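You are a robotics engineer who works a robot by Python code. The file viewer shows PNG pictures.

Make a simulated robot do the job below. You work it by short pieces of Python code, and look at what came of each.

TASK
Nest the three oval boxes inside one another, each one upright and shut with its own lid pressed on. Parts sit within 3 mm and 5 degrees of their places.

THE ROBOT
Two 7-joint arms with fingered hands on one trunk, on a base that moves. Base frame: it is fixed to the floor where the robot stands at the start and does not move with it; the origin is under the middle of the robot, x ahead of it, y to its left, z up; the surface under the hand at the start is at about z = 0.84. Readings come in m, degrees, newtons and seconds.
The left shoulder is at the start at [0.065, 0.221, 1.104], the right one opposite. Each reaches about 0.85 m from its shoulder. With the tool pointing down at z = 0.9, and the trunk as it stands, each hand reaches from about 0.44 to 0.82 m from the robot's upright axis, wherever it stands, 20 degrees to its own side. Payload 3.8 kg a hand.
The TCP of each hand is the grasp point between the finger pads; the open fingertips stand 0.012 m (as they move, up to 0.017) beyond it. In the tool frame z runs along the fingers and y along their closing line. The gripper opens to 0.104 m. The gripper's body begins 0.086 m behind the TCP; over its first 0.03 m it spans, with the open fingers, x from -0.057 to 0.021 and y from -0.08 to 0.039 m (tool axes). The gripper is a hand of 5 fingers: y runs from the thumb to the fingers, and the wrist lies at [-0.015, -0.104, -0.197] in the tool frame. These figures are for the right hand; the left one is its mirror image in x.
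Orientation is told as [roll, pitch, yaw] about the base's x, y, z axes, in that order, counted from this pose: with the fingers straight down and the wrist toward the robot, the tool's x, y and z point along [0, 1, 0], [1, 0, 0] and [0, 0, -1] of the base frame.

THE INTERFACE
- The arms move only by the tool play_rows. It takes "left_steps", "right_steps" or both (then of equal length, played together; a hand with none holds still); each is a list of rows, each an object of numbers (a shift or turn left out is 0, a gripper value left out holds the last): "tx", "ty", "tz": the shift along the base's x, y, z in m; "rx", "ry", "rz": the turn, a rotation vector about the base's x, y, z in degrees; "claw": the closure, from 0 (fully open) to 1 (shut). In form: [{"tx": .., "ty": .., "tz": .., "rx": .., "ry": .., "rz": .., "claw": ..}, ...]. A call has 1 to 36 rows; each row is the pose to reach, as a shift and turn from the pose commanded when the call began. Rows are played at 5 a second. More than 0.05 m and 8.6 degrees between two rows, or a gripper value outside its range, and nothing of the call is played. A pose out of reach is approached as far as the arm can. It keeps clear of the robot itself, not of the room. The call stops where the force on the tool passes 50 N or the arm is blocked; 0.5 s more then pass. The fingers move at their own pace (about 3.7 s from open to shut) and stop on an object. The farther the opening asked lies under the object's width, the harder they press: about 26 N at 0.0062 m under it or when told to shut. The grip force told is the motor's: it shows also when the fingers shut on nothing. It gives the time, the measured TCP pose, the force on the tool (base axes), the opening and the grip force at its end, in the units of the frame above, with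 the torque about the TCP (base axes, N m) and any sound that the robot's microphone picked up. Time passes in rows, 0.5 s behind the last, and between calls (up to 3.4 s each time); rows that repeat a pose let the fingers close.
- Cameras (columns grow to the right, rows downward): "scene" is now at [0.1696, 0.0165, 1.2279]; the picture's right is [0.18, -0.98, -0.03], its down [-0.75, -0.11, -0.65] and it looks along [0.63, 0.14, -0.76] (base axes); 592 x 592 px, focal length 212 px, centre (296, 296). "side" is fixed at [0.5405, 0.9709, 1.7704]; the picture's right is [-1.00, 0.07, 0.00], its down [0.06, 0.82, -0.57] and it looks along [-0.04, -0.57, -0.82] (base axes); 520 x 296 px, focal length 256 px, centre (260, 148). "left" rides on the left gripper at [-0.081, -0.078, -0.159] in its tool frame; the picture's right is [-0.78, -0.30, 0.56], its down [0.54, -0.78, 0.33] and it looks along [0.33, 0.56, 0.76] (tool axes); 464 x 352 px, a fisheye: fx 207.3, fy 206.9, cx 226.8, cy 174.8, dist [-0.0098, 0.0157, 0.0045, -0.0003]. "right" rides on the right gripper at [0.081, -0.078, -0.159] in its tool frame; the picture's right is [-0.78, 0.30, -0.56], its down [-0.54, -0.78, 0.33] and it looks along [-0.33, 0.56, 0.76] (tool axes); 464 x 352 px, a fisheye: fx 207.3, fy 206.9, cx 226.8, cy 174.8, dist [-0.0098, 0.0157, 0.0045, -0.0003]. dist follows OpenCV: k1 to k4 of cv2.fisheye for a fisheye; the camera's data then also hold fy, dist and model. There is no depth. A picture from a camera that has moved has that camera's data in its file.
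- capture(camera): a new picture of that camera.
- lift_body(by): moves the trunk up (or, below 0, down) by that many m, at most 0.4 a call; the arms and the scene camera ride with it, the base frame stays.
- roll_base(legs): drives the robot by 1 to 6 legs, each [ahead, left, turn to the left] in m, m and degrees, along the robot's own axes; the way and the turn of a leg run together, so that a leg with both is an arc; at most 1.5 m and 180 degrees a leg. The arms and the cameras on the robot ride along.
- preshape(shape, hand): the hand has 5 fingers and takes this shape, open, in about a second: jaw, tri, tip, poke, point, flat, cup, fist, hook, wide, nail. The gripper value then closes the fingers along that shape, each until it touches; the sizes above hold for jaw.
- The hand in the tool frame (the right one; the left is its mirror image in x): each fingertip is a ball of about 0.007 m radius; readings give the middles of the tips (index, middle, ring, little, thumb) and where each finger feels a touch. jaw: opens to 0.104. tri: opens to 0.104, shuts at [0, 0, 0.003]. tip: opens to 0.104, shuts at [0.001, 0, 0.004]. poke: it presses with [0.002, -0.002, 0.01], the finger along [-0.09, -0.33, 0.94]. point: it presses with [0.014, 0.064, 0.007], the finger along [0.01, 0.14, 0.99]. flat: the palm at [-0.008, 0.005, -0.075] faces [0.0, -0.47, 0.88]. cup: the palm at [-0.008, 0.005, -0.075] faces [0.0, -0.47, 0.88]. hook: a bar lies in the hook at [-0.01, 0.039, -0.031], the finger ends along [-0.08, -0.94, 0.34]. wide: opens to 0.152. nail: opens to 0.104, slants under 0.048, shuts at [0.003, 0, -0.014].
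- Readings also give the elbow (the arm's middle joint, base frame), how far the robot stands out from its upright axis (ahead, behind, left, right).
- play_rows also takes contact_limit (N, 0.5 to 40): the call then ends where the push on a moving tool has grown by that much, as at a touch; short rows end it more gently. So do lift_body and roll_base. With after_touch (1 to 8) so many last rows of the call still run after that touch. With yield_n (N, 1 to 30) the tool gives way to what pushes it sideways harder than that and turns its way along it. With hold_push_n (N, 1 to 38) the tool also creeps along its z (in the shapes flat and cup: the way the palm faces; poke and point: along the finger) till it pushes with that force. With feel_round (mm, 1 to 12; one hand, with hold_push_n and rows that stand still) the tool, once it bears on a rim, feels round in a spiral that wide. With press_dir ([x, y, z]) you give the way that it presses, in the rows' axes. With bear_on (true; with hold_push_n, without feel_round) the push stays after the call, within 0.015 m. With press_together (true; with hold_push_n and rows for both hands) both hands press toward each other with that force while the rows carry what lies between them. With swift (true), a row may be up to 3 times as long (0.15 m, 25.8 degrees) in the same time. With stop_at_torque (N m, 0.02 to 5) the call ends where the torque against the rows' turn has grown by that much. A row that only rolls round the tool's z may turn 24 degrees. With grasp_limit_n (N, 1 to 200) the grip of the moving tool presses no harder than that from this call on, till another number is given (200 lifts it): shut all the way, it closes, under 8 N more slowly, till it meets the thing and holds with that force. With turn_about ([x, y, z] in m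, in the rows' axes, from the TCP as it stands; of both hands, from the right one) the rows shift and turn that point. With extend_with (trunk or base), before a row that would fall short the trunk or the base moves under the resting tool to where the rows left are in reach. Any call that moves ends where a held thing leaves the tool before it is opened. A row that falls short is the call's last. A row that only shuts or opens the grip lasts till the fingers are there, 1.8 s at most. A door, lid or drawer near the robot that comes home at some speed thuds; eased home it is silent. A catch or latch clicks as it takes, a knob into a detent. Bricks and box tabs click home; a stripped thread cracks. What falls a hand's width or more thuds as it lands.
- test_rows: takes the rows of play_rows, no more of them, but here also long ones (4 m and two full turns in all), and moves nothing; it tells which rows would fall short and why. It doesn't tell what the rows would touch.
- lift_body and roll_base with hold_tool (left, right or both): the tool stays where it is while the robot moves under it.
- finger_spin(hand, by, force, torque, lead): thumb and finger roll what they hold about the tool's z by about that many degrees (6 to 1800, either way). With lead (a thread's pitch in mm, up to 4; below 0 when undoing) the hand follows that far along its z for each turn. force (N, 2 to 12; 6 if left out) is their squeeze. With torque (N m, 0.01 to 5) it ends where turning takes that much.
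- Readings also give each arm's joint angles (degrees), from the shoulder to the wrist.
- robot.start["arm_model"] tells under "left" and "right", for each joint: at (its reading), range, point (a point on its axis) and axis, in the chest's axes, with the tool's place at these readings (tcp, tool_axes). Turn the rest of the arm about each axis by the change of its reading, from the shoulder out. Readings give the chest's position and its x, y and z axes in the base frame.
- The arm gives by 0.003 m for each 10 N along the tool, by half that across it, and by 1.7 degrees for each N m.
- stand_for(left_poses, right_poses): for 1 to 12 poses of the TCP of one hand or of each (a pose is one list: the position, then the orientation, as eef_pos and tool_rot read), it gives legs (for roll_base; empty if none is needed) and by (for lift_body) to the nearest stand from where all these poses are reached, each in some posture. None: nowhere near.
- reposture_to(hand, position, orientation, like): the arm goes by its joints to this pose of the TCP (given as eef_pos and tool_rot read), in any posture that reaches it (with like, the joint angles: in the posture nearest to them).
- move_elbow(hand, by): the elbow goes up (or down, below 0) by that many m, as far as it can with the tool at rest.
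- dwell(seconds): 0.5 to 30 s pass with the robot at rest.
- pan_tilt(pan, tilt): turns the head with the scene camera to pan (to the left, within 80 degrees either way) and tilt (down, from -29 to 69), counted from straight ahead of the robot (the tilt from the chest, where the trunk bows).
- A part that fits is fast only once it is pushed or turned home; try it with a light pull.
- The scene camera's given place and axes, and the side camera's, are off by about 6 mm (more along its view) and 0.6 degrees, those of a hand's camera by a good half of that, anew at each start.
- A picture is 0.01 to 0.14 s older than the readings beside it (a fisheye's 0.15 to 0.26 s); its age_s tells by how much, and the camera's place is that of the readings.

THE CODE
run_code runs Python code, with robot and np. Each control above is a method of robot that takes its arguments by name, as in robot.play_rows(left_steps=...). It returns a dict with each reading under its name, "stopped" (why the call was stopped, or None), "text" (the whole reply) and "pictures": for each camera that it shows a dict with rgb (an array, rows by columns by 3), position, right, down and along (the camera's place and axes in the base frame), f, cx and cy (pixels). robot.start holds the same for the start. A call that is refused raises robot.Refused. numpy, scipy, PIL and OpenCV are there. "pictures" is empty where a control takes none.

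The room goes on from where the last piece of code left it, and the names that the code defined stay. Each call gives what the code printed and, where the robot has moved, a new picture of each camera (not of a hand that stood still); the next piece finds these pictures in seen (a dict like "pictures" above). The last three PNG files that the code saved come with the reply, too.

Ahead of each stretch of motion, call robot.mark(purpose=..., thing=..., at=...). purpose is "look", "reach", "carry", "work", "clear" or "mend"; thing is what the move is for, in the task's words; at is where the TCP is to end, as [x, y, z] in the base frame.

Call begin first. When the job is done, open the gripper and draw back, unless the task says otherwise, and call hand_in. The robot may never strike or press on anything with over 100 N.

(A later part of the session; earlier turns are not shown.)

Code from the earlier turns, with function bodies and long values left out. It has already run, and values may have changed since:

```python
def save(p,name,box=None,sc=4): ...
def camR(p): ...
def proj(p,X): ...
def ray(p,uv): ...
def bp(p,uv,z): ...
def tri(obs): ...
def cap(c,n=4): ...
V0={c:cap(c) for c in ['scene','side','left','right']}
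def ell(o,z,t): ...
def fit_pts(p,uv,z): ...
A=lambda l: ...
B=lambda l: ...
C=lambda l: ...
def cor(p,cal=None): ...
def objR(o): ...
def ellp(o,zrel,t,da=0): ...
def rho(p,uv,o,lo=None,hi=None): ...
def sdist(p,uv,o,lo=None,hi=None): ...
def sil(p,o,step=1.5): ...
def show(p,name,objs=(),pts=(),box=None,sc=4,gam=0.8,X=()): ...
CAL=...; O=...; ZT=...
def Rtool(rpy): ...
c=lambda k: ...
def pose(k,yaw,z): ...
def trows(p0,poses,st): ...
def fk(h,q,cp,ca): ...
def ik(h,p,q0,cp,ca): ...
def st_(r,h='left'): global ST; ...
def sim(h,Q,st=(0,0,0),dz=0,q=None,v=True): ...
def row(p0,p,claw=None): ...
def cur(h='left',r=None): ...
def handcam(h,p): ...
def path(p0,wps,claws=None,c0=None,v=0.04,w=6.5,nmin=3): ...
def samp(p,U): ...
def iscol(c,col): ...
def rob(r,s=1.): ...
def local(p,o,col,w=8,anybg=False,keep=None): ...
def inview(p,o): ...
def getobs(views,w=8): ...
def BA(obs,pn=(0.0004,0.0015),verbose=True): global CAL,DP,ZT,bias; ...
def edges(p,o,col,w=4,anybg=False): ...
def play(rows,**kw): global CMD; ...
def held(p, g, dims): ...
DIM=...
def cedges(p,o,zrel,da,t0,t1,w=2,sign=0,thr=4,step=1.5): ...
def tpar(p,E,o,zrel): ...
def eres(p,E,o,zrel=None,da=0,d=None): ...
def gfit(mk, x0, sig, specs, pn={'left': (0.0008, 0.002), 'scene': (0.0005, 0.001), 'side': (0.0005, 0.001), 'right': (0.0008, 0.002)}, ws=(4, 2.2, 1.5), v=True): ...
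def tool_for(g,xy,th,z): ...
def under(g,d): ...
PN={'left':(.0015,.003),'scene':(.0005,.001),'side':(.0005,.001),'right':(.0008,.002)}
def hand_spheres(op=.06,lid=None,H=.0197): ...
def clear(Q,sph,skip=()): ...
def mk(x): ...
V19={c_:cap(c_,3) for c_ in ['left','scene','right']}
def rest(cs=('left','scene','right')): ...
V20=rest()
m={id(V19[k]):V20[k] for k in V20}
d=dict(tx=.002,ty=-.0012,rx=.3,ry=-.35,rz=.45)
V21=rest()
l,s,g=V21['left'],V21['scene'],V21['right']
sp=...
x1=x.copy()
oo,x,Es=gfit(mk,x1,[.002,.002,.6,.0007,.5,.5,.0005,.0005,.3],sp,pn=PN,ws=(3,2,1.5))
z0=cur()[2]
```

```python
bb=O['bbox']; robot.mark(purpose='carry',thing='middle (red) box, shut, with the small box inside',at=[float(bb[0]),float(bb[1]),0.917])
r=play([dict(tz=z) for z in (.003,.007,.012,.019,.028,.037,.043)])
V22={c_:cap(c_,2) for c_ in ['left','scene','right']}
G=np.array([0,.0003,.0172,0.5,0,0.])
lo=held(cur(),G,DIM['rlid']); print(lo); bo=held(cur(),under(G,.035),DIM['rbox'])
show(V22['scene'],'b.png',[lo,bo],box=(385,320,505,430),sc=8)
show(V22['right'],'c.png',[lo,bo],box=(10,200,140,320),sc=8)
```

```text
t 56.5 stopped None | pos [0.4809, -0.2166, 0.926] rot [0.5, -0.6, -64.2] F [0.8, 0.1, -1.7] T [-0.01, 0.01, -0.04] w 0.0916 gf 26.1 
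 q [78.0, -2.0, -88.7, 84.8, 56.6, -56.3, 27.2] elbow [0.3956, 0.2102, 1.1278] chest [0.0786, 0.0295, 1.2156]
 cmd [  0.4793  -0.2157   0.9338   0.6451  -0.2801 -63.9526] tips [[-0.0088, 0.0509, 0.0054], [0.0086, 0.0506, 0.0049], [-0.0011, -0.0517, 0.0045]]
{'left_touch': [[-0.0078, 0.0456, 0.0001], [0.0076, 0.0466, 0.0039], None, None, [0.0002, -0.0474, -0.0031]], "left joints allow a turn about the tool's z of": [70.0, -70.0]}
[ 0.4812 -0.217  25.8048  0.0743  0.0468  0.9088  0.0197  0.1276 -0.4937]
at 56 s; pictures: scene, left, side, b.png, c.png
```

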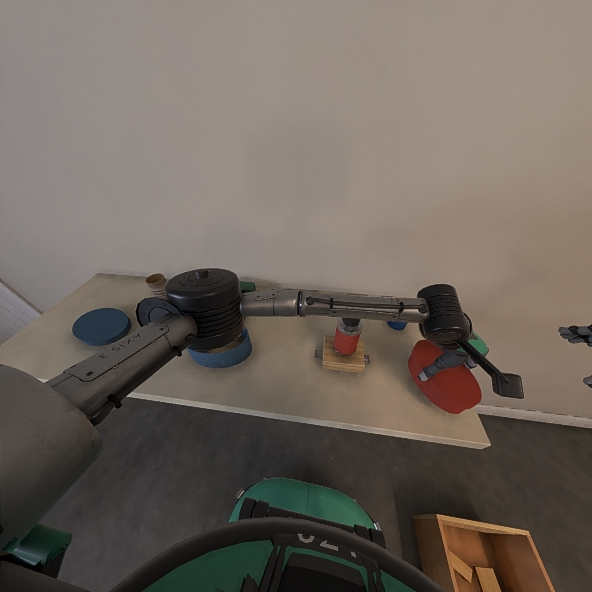

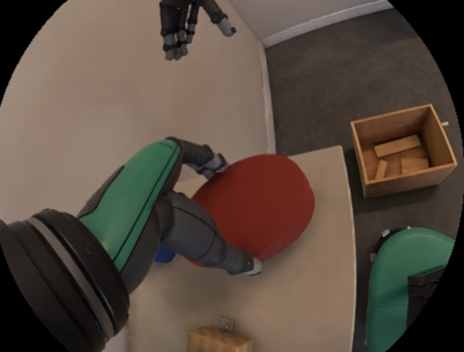

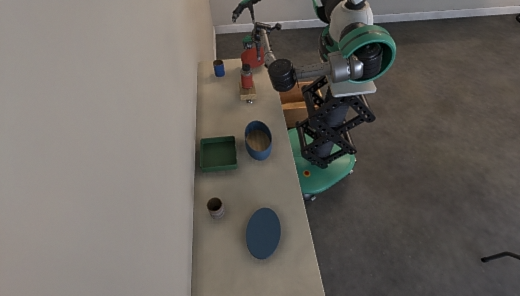

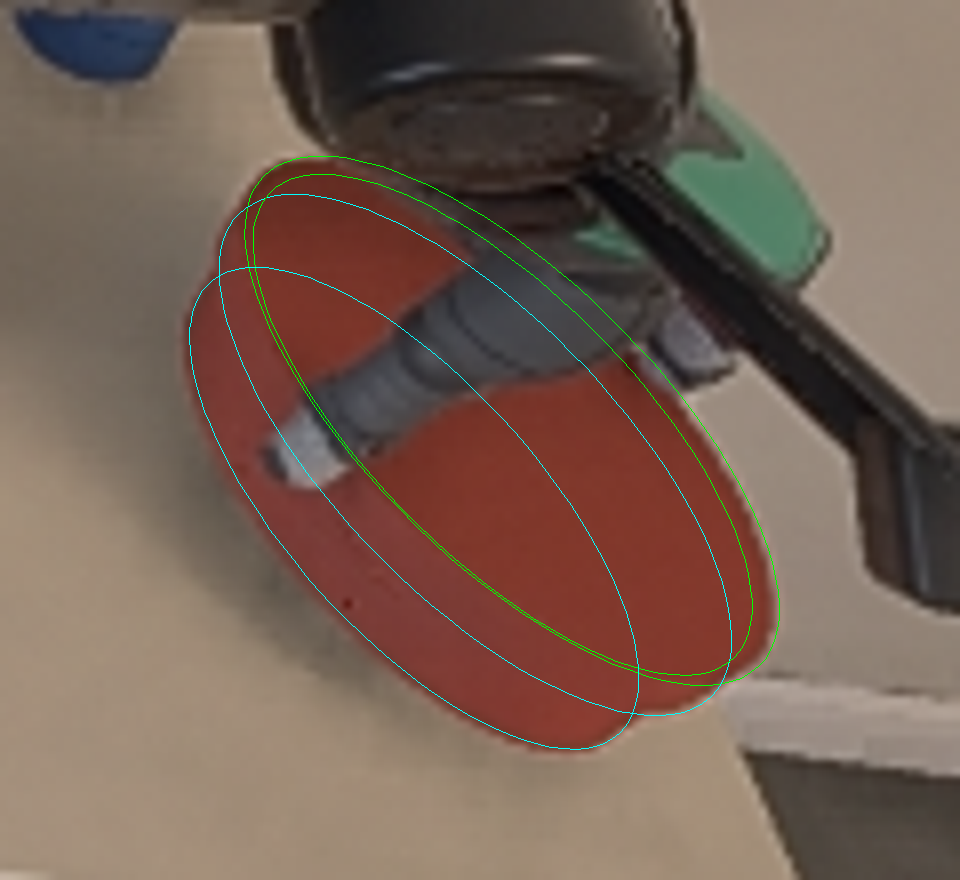

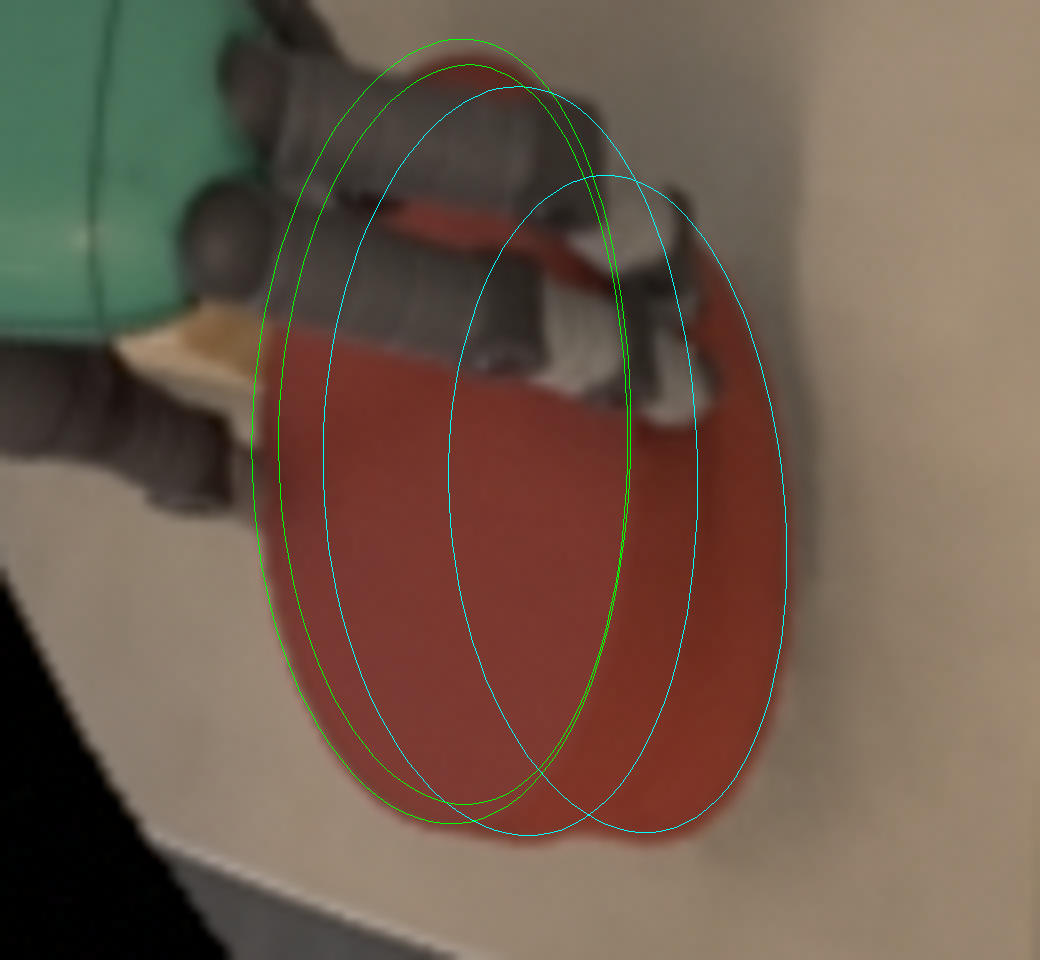

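```python
CMD=np.array([.480,-.2163,.926,.6,-.5,-64.2])
T=tool_for(G,bb[:2],bb[2]+180,0.955); print(T)
rows,Q=path(CMD,[[.445,-.175,.968,.5,-.5,-62],[.39,-.02,.985,.4,-.5,-52],[.45,.15,.985,.4,-.5,-26],T],v=.03,w=5)
print(len(rows)); clear(Q,hand_spheres(.052,DIM['rlid'],.055)); qs,es=sim('left',Q[::3]); t=robot.test_rows(left_steps=rows)['text']; print(t)
```

```text
[ 0.4973  0.3154  0.9722  0.     -0.5     5.9191]
26
cap (0.0437, 'held', [0.396, -0.061, 0.984])
can (0.0347, 'held', [0.396, -0.061, 0.984])
block (0.0497, 'held', [0.417, -0.121, 0.978])
tray (0.0411, 'held', [0.497, 0.315, 0.972])
bbox1 (0.0128, 'held', [0.497, 0.315, 0.972])
bbox2 (0.0128, 'held', [0.497, 0.315, 0.972])
[  0.48  -0.22   0.93   0.6   -0.5  -64.2 ] [ 75.  -2. -86.  85.  55. -58.  26.] 0.0 [0.39 0.21 1.12]
[  0.46  -0.2    0.95   0.55  -0.5  -63.47] [ 78.   1. -86.  92.  55. -61.  31.] 0.0 [0.4  0.23 1.13]
[  0.44  -0.17   0.97   0.49  -0.5  -61.49] [ 81.   8. -86. 105.  55. -64.  38.] 0.0 [0.4  0.26 1.15]
[  0.41  -0.09   0.98   0.42  -0.5  -57.28] [ 83.  22. -88. 124.  53. -68.  49.] 0.0 [0.4  0.33 1.16]
[  0.39   0.     0.98   0.4   -0.5  -49.94] [ 83.  41. -87. 140.  51. -70.  53.] 0.0 [0.35 0.42 1.16]
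[  0.43   0.09   0.98   0.4   -0.5  -36.26] [ 79.  59. -82. 144.  52. -69.  52.] 2.0 [0.29 0.49 1.17]
[  0.46   0.18   0.98   0.39  -0.5  -21.6 ] [ 72.  74. -74. 144.  52. -67.  53.] 0.7 [0.22 0.52 1.18]
[ 0.48  0.24  0.98  0.25 -0.5  -8.61] [ 63.  83. -66. 142.  51. -65.  57.] 0.1 [0.18 0.54 1.19]
[ 0.49  0.3   0.97  0.08 -0.5   1.6 ] [ 56.  88. -60. 139.  50. -64.  61.] 0.0 [0.16 0.54 1.2 ]
left hand would fall short: row 15, 16 (row 15: joint 4 at its end (1 is at the shoulder); short by 0.011 m and 2.0 degrees; another posture of the arm reaches the last pose; with extend_with the robot looks for a place from which the rows are in reach)
left fingertips at the last pose, as now bent (base frame): [[0.549, 0.313, 0.968], [0.547, 0.33, 0.968], [0.49, 0.34, 1.038], [0.488, 0.352, 1.043], [0.446, 0.31, 0.968]]
at 56 s; pictures: scene, side
```

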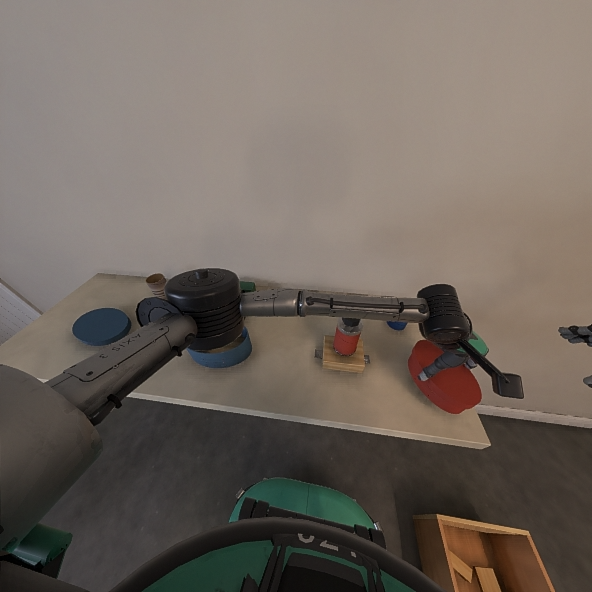

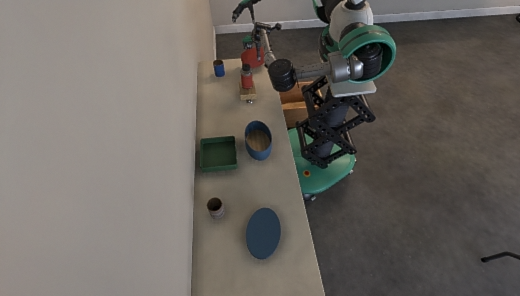

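```python
rows,Q=path(CMD,[[.442,-.175,.968,.5,-.5,-63],[.388,-.02,.985,.4,-.5,-58],[.425,.10,.985,.4,-.5,-49],[.48,.20,.983,.3,-.5,-27],T],v=.03,w=5.5)
print(len(rows)); clear(Q,hand_spheres(.052,DIM['rlid'],.055)); qs,es=sim('left',Q[::2],v=False); print(qs.max(0),es.max()); t=robot.test_rows(left_steps=rows)['text']; print(t)
if t.startswith('every row'):
    r=play(rows); V23=rest(('left','scene','side')); P23=cur()
    lo=held(cur(),G,DIM['rlid']); print(lo); bo=held(cur(),under(G,.035),DIM['rbox'])
    show(V23['left'],'a.png',[lo,bo,bb],box=(160,130,350,300),sc=6)
    show(V23['scene'],'b.png',[lo,bo,bb],box=(160,275,280,380),sc=9)
    show(V23['side'],'c.png',[lo,bo,bb],box=(225,95,295,170),sc=12)
```

```text
27
cap (0.0453, 'held', [0.39, -0.043, 0.985])
can (0.0363, 'held', [0.39, -0.043, 0.985])
block (0.0502, 'held', [0.409, -0.109, 0.98])
tray (0.0411, 'held', [0.497, 0.315, 0.972])
bbox1 (0.0128, 'held', [0.497, 0.315, 0.972])
bbox2 (0.0128, 'held', [0.497, 0.315, 0.972])
[ 82.0569  88.6577 -54.4752 142.5934  61.6956 -57.931   61.5379] 0.060752143024918666
every row is in reach
left fingertips at the last pose, as now bent (base frame): [[0.549, 0.313, 0.968], [0.547, 0.33, 0.968], [0.49, 0.34, 1.038], [0.488, 0.352, 1.043], [0.446, 0.31, 0.968]]
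t 62.2 stopped None | pos [0.4976, 0.3174, 0.9714] rot [0.0, -0.2, 5.8] F [0.7, -0.8, -0.9] T [-0.02, 0.01, 0.01] w 0.0924 gf 25.8 
 q [73.2, 89.5, -77.4, 137.1, 50.7, -64.0, 63.1] elbow [0.1501, 0.5408, 1.2029] chest [0.0787, 0.0303, 1.2132]
 cmd [ 0.4973  0.3154  0.9722  0.     -0.5     5.9191] tips [[-0.0071, 0.0502, 0.0044], [0.0102, 0.0499, 0.0044], [-0.0011, -0.0531, 0.0031]]
{'left_touch': [[-0.0079, 0.0466, 0.0003], [0.0086, 0.0459, 0.0044], None, None, [-0.0004, -0.0464, -0.0029]], "left joints allow a turn about the tool's z of": [220.0, -110.0]}
t 62.7 stopped None | pos [0.4975, 0.3171, 0.9716] rot [0.0, -0.2, 5.7] F [-0.4, -0.7, -1.2] T [-0.03, 0.0, 0.0] w 0.0924 gf 25.9 
 q [73.3, 89.5, -77.4, 137.1, 50.7, -64.0, 63.1] elbow [0.1501, 0.5408, 1.2029] chest [0.0787, 0.0303, 1.2132]
[[-0.0087, 0.0454, -0.0005], [0.0092, 0.0456, 0.0053], None, None, [0.0, -0.0464, -0.0027]] [-0.53, -0.03, -1.68] None
[ 0.4979  0.3171 95.7     0.0743  0.0468  0.9544  0.0197 -0.0298  0.2985]
at 63 s; pictures: scene, left, side, a.png, b.png, c.png
```

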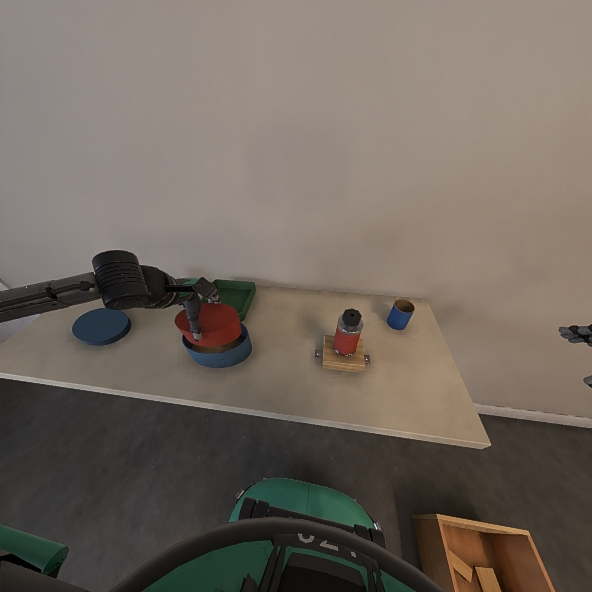

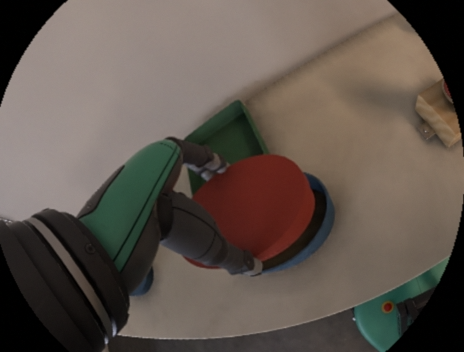

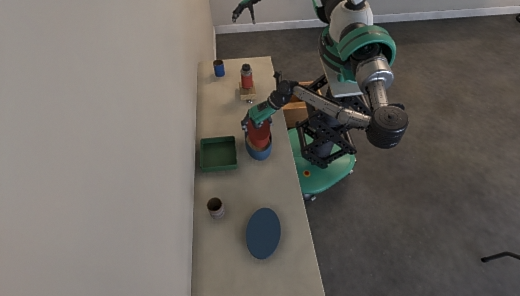

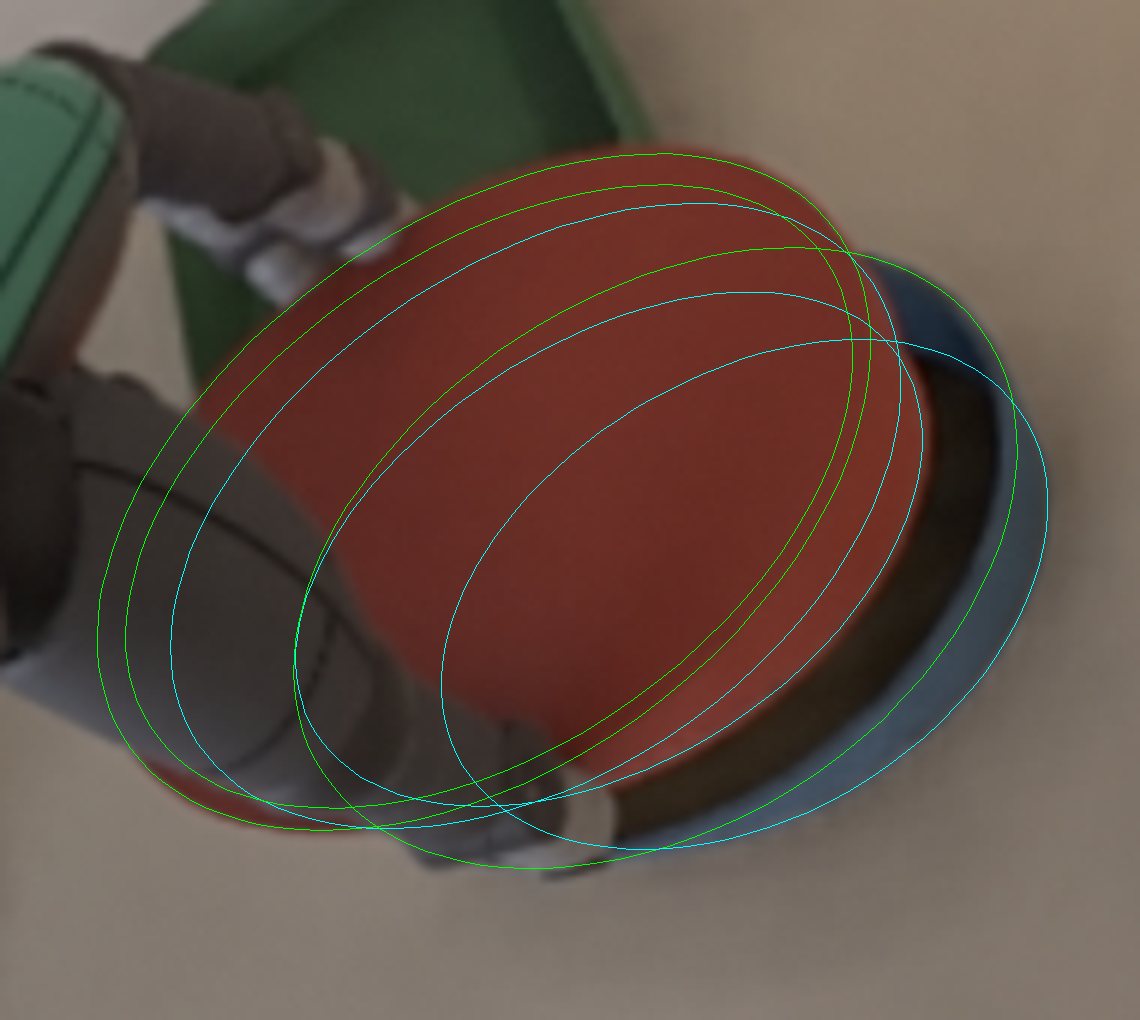

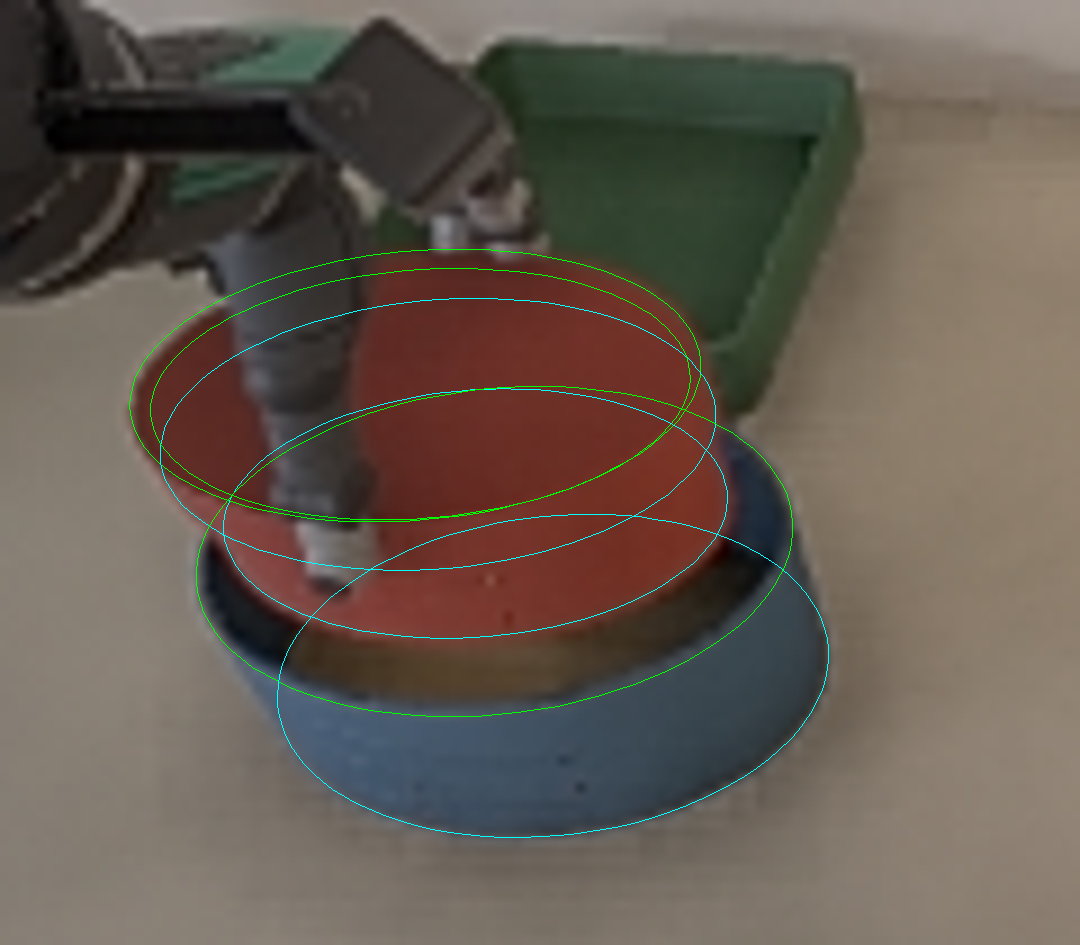

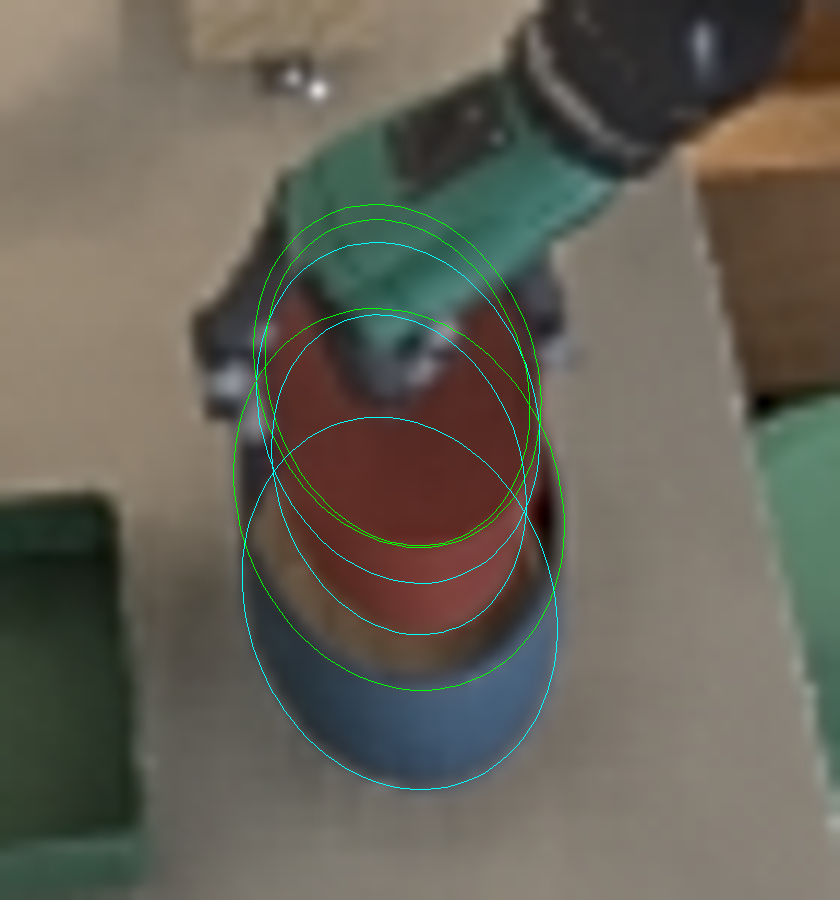

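```python
DIM['bbox']=(.0847,.057,.0645)
def mk(x):
    return {'rlid':held(PP,x[:6],DIM['rlid']),'rbox':held(PP,under(x[:6],x[9]),DIM['rbox']),'bbox':np.r_[x[6:9],DIM['bbox'][:2],ZT,DIM['bbox'][2]+x[10]],'wall':.003}
PP=P23; l,s,d=V23['left'],V23['scene'],V23['side']
sp=[(l,'rlid','silany',195,262,0),(l,'rlid','silany',292,310,0),(l,'rlid','silany',25,42,0),(l,'rbox','bot',95,185,-1),(l,'bbox','silany',88,210,0),(l,'bbox','in',90,180,1),
(s,'rlid','silany',-15,30,0),(s,'rlid','silany',185,250,0),(s,'rbox','silany',30,180,0),(s,'bbox','sil',10,215,0),(s,'bbox','in',20,70,1),(s,'bbox','in',125,180,1),
(d,'rbox','silany',-50,40,0),(d,'bbox','sil',-80,80,0),(V0['scene'],'bbox','sil',0,360,0),(V0['side'],'bbox','sil',0,360,0)]
oo,x,Es=gfit(mk,np.r_[G,bb[:2],bb[2]+180,.0355,0],[.002,.002,.002,1.5,1.5,1.5,.002,.002,1,.001,.001],sp,pn=PN); print(oo)
```

```text
[('left', 'rlid', 'silany', 48, 0.03, 0.27), ('left', 'rlid', 'silany', 8, 0.28, 0.39), ('left', 'rlid', 'silany', 8, -0.03, 0.09), ('left', 'rbox', 'bot', 57, 0.02, 0.12), ('left', 'bbox', 'silany', 73, 0.02, 0.16), ('left', 'bbox', 'in', 65, -0.03, 0.15), ('scene', 'rlid', 'silany', 9, -0.18, 0.13), ('scene', 'rlid', 'silany', 14, -0.02, 0.2), ('scene', 'rbox', 'silany', 31, 0.41, 0.95), ('scene', 'bbox', 'sil', 69, -0.06, 0.17), ('scene', 'bbox', 'in', 13, 0.62, 0.23), ('scene', 'bbox', 'in', 17, -0.08, 0.15), ('side', 'rbox', 'silany', 16, 0.79, 1.07), ('side', 'bbox', 'sil', 29, -0.11, 0.14), ('scene', 'bbox', 'sil', 104, 0.01, 0.15), ('side', 'bbox', 'sil', 60, -0.18, 0.18)]
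x [-0.0004 -0.0006  0.0172  1.2401 -1.2551  0.1669  0.4974  0.3155 95.9542  0.0362  0.0001] 
sd [0.0005 0.0006 0.0008 0.6325 0.4152 0.3549 0.0005 0.0005 0.332  0.0007 0.0004]
cam [[ 0.0015  0.0014  0.0018 -0.0011  0.0015  0.0007]
 [ 0.0001  0.      0.      0.0001 -0.0001 -0.0001]
 [-0.0001  0.     -0.      0.0002  0.0004  0.    ]
 [-0.0001  0.      0.      0.      0.0001  0.0001]
 [-0.     -0.     -0.0001 -0.0001  0.0001 -0.    ]]
{'rlid': array([ 0.497 ,  0.3167, 95.5309,  0.0743,  0.0468,  0.9544,  0.0197, -1.3506,  0.9124]), 'rbox': array([ 0.4964,  0.3158, 95.5309,  0.0707,  0.0432,  0.9182,  0.0508, -1.3506,  0.9124]), 'bbox': array([ 0.4974,  0.3155, 95.9542,  0.0847,  0.057 ,  0.8404,  0.0646]), 'wall': 0.003}
at 63 s; pictures: none, as the robot has not moved
```

```python
G=x[:6].copy(); BB=oo['bbox'].copy()
T=tool_for(G,BB[:2],BB[2],0.918-G[2]); print(T); CMD=cur()
rows,Q=path(cur(),[np.r_[T[:2],T[2]+.034,T[3:]],T],v=.01); r=play(rows)
V24=rest(('left','scene','side')); PP=P24=cur(); l,s,d=V24['left'],V24['scene'],V24['side']
sp=[(l,'rlid','silany',205,262,0),(l,'rlid','silany',292,310,0),(l,'rlid','silany',25,42,0),(l,'bbox','silany',88,210,0),(l,'bbox','in',90,180,1),
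(s,'rlid','silany',-15,20,0),(s,'rlid','silany',185,250,0),(s,'bbox','sil',10,215,0),(s,'bbox','in',20,60,1),(s,'bbox','in',100,180,1),
(d,'bbox','sil',-80,80,0),(V0['scene'],'bbox','sil',0,360,0)]
oo,x,Es=gfit(mk,np.r_[G,BB[:3],.036,0],[.0007,.0007,.0007,.6,.6,.6,.0005,.0005,.4,.001,.0005],sp,pn=PN); print(oo)
for p,nm,bx,s_ in ((l,'a.png',(160,130,350,300),6),(s,'b.png',(160,275,280,380),9),(d,'c.png',(225,95,295,170),12)): show(p,nm,[oo['rlid'],oo['bbox']],[E for q,E in zip(sp,Es) if q[0] is p],bx,s_)
```

```text
[ 0.4977  0.3155  0.918   1.2535 -1.2418  6.1075]
t 64.7 stopped None | pos [0.4983, 0.3127, 0.92] rot [1.1, -1.4, 6.3] F [-0.2, 0.0, -1.3] T [0.0, 0.02, 0.03] w 0.0928 gf 25.9 
 q [66.8, 86.3, -81.9, 135.3, 37.3, -60.8, 70.2] elbow [0.1624, 0.5425, 1.1957] chest [0.0787, 0.0303, 1.2132]
 cmd [ 0.4977  0.3155  0.918   1.2535 -1.2418  6.1075] tips [[-0.0071, 0.0502, 0.0044], [0.0098, 0.0498, 0.0051], [0.0005, -0.0527, 0.0035]]
{'left_touch': [[-0.0077, 0.0463, 0.0003], [0.0081, 0.0459, 0.0054], None, None, [-0.0002, -0.0473, -0.004]], "left joints allow a turn about the tool's z of": [230.0, -110.0]}
t 65.2 stopped None | pos [0.4983, 0.3128, 0.9203] rot [1.1, -1.6, 6.3] F [-0.1, 0.4, -0.8] T [0.01, 0.0, 0.01] w 0.0928 gf 25.9 
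 q [66.8, 86.4, -81.9, 135.3, 37.3, -60.8, 70.2] elbow [0.1624, 0.5425, 1.1957] chest [0.0787, 0.0303, 1.2132]
[[-0.0082, 0.046, 0.0006], [0.0081, 0.0453, 0.0047], None, None, [-0.0001, -0.0474, -0.0032]] [0.1, -0.17, -1.74] None
[('left', 'rlid', 'silany', 42, -0.02, 0.56), ('left', 'rlid', 'silany', 8, 0.08, 0.08), ('left', 'rlid', 'silany', 8, 0.86, 0.6), ('left', 'bbox', 'silany', 73, 0.06, 0.1), ('left', 'bbox', 'in', 76, -0.07, 0.14), ('scene', 'rlid', 'silany', 7, 0.71, 0.8), ('scene', 'rlid', 'silany', 13, 0.88, 1.32), ('scene', 'bbox', 'sil', 65, -0.06, 0.17), ('scene', 'bbox', 'in', 10, 0.71, 0.3), ('scene', 'bbox', 'in', 27, 0.11, 0.22), ('side', 'bbox', 'sil', 29, -0.06, 0.16), ('scene', 'bbox', 'sil', 102, 0.0, 0.14)]
x [-0.0005 -0.0026  0.0173  1.4062 -0.6274 -0.5483  0.4979  0.3154 96.0406  0.036   0.0003] 
sd [0.0005 0.0005 0.0006 0.5802 0.5016 0.4471 0.0003 0.0004 0.2649 0.001  0.0003]
cam [[ 0.0012  0.0015  0.003  -0.0023  0.0016  0.    ]
 [ 0.     -0.0002  0.0001 -0.0004 -0.0002 -0.0001]
 [-0.0001  0.0001 -0.      0.0005  0.0005  0.    ]
 [ 0.     -0.0002 -0.     -0.0003 -0.     -0.0001]]
{'rlid': array([ 0.4962,  0.3124, 96.8683,  0.0743,  0.0468,  0.903 ,  0.0197,  0.4844, -0.1445]), 'rbox': array([ 0.4963,  0.3127, 96.8683,  0.0707,  0.0432,  0.867 ,  0.0508,  0.4844, -0.1445]), 'bbox': array([ 0.4979,  0.3154, 96.0406,  0.0847,  0.057 ,  0.8404,  0.0648]), 'wall': 0.003}
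at 65 s; pictures: scene, left, side, a.png, b.png, c.png
```

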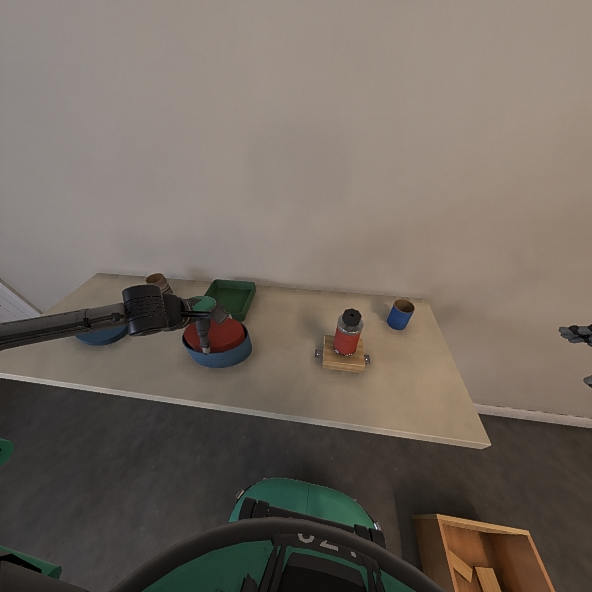

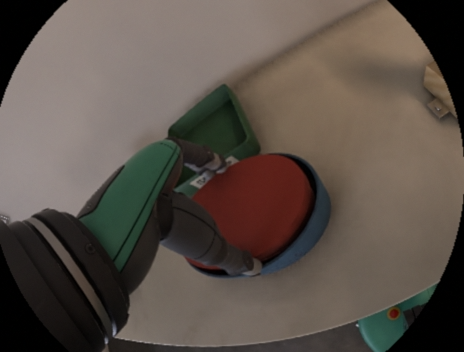

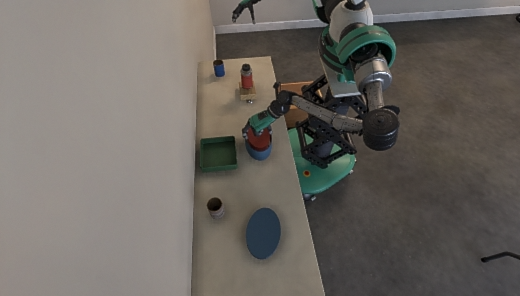

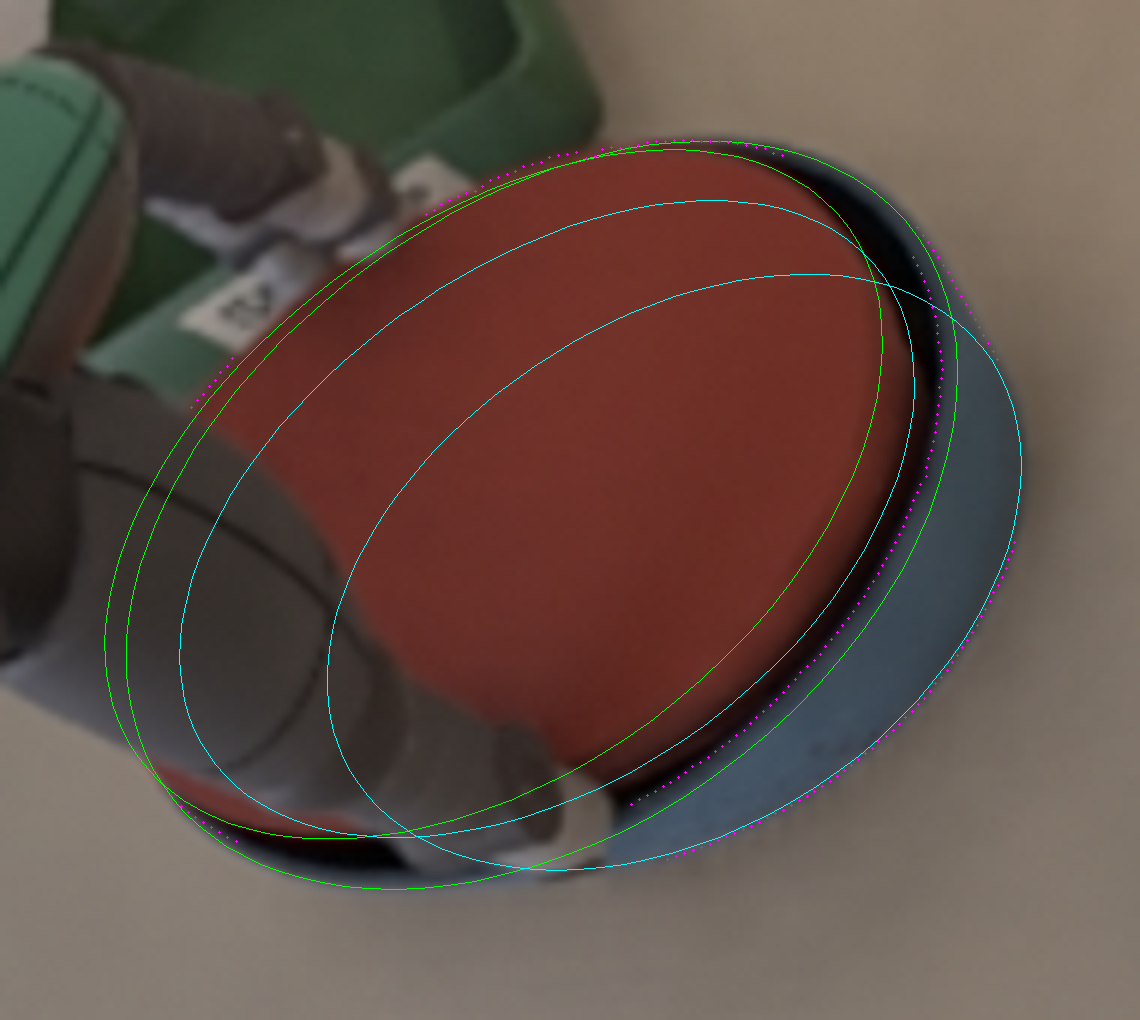

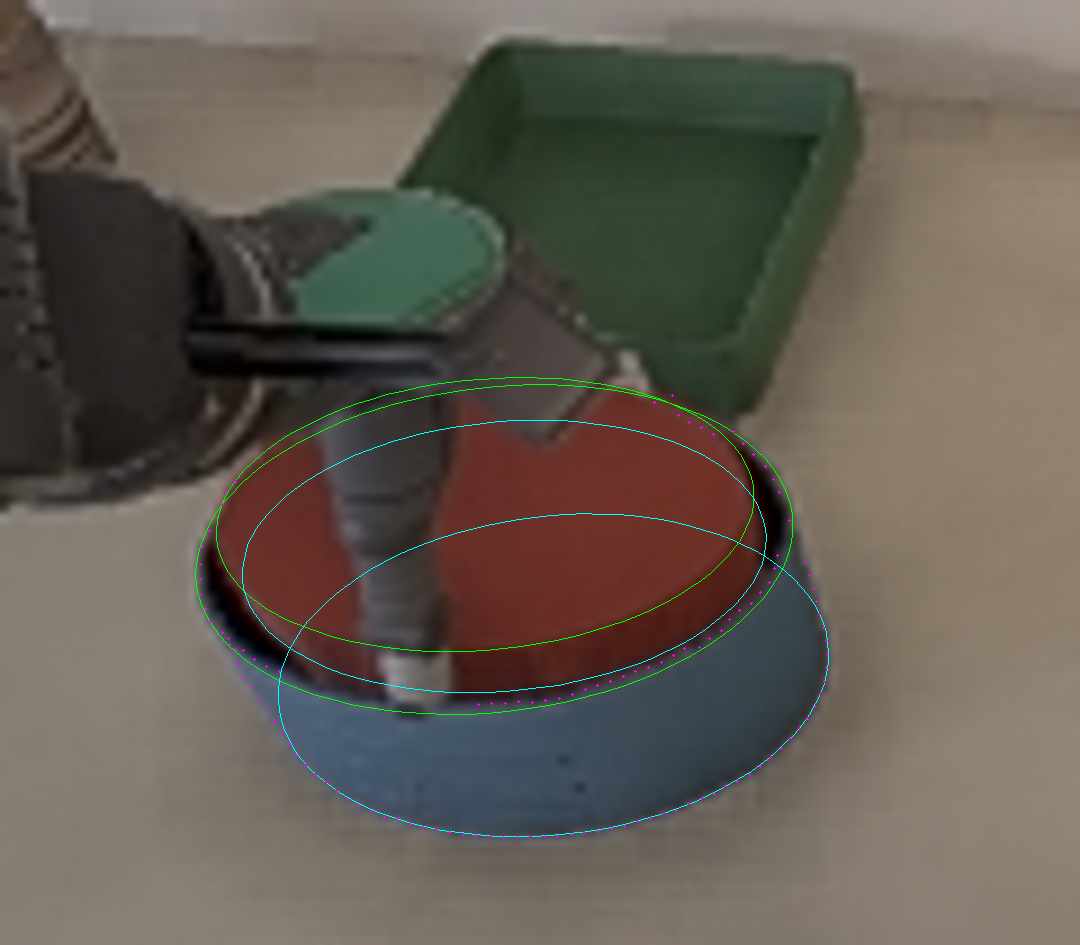

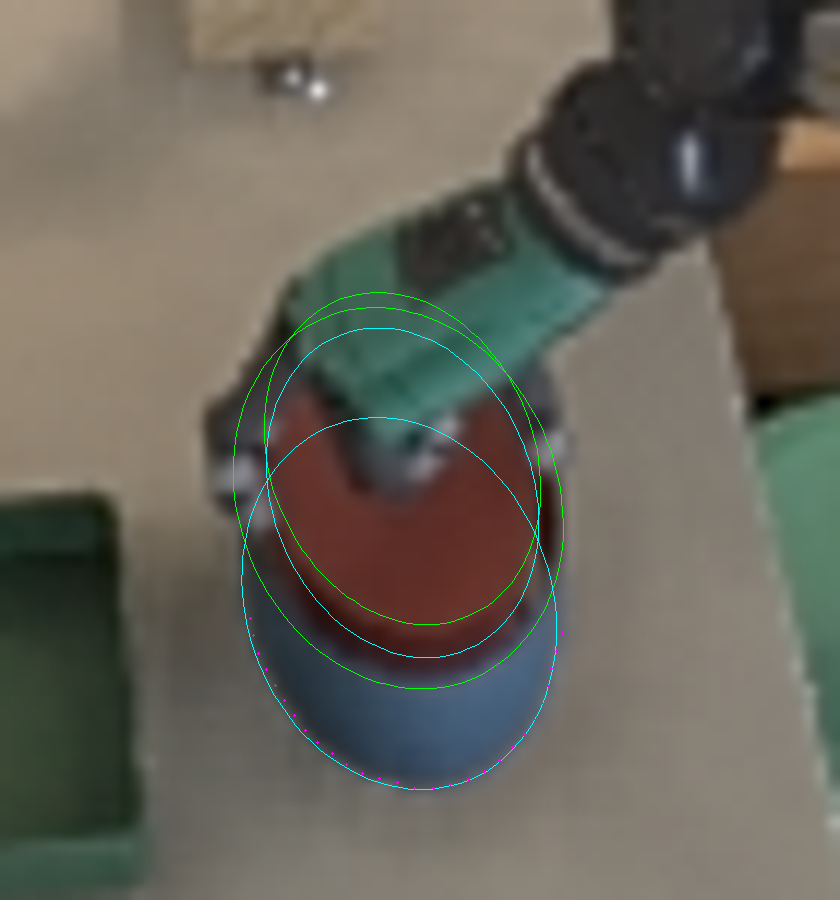

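```python
sp=[(l,'rlid','top',198,218,-1),(l,'rlid','silany',238,262,0),(l,'rlid','silany',292,310,0),(l,'rlid','top',25,48,-1),(l,'bbox','silany',88,215,0),(l,'bbox','in',90,205,1),(l,'bbox','silany',25,50,0),(l,'bbox','in',30,55,1),
(s,'rlid','top',-5,12,-1),(s,'rlid','top',195,215,-1),(s,'rlid','bot',25,45,-1),(s,'rlid','bot',170,195,-1),(s,'bbox','sil',10,215,0),(s,'bbox','in',100,180,1),
(d,'rlid','top',-50,30,-1),(d,'bbox','sil',-80,80,0),(V0['scene'],'bbox','sil',0,360,0)]
oo,x,Es=gfit(mk,np.r_[G,BB[:3],.036,0],[.002,.002,.002,.6,.6,.6,.0005,.0005,.4,.001,.0005],sp,pn=PN,ws=(3,2,1.5)); print(oo)
# the lid's place in the hand camera's frame must be the same as at the stop before
def incam(p,o,d): q=cor(p,{'left':CAL['left']+d}); return camR(q)@(np.r_[o[:2],o[5]]-q['position'])
print(incam(V23['left'],np.array([0.497,0.3167,95.5,0,0,0.9544]),np.array([0.0015,0.0014,0.0018,-0.0011,0.0015,0.0007])))
for p,nm,bx,s_ in ((l,'a.png',(160,130,350,300),6),(s,'b.png',(160,275,280,380),9)): show(p,nm,[oo['rlid'],oo['bbox']],[E for q,E in zip(sp,Es) if q[0] is p],bx,s_)
```

```text
[('left', 'rlid', 'top', 13, -0.2, 0.27), ('left', 'rlid', 'silany', 20, 0.12, 0.4), ('left', 'rlid', 'silany', 8, 0.03, 0.11), ('left', 'rlid', 'top', 7, 0.04, 0.26), ('left', 'bbox', 'silany', 75, 0.1, 0.1), ('left', 'bbox', 'in', 92, -0.05, 0.11), ('left', 'bbox', 'silany', 9, -0.21, 0.1), ('left', 'bbox', 'in', 2, 1.61, 0.04), ('scene', 'rlid', 'top', 2, -1.42, 0.07), ('scene', 'rlid', 'top', 4, 0.12, 0.12), ('scene', 'rlid', 'bot', 4, 0.27, 0.19), ('scene', 'rlid', 'bot', 4, 0.06, 0.15), ('scene', 'bbox', 'sil', 65, -0.05, 0.16), ('scene', 'bbox', 'in', 27, 0.07, 0.22), ('side', 'rlid', 'top', 12, 0.1, 0.19), ('side', 'bbox', 'sil', 29, -0.07, 0.16), ('scene', 'bbox', 'sil', 101, -0.01, 0.14)]
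x [ 0.0014 -0.0013  0.019   1.2531 -1.4018  0.1872  0.4975  0.3153 95.9441  0.036   0.0003] 
sd [0.0006 0.0006 0.0009 0.5732 0.4719 0.4768 0.0004 0.0004 0.2683 0.001  0.0003]
cam [[ 0.0014  0.0016  0.0018 -0.0022  0.0032  0.0007]
 [-0.     -0.     -0.      0.      0.      0.    ]
 [-0.      0.0001 -0.      0.0003  0.0002 -0.    ]
 [ 0.     -0.     -0.     -0.0001  0.     -0.    ]]
{'rlid': array([ 0.4974,  0.3145, 96.1207,  0.0743,  0.0468,  0.9013,  0.0197, -0.2603, -0.3755]), 'rbox': array([ 0.4976,  0.3144, 96.1207,  0.0707,  0.0432,  0.8653,  0.0508, -0.2603, -0.3755]), 'bbox': array([ 0.4975,  0.3153, 95.9441,  0.0847,  0.057 ,  0.8404,  0.0648]), 'wall': 0.003}
[0.0136 0.042  0.2013]
at 65 s; pictures: a.png, b.png
```

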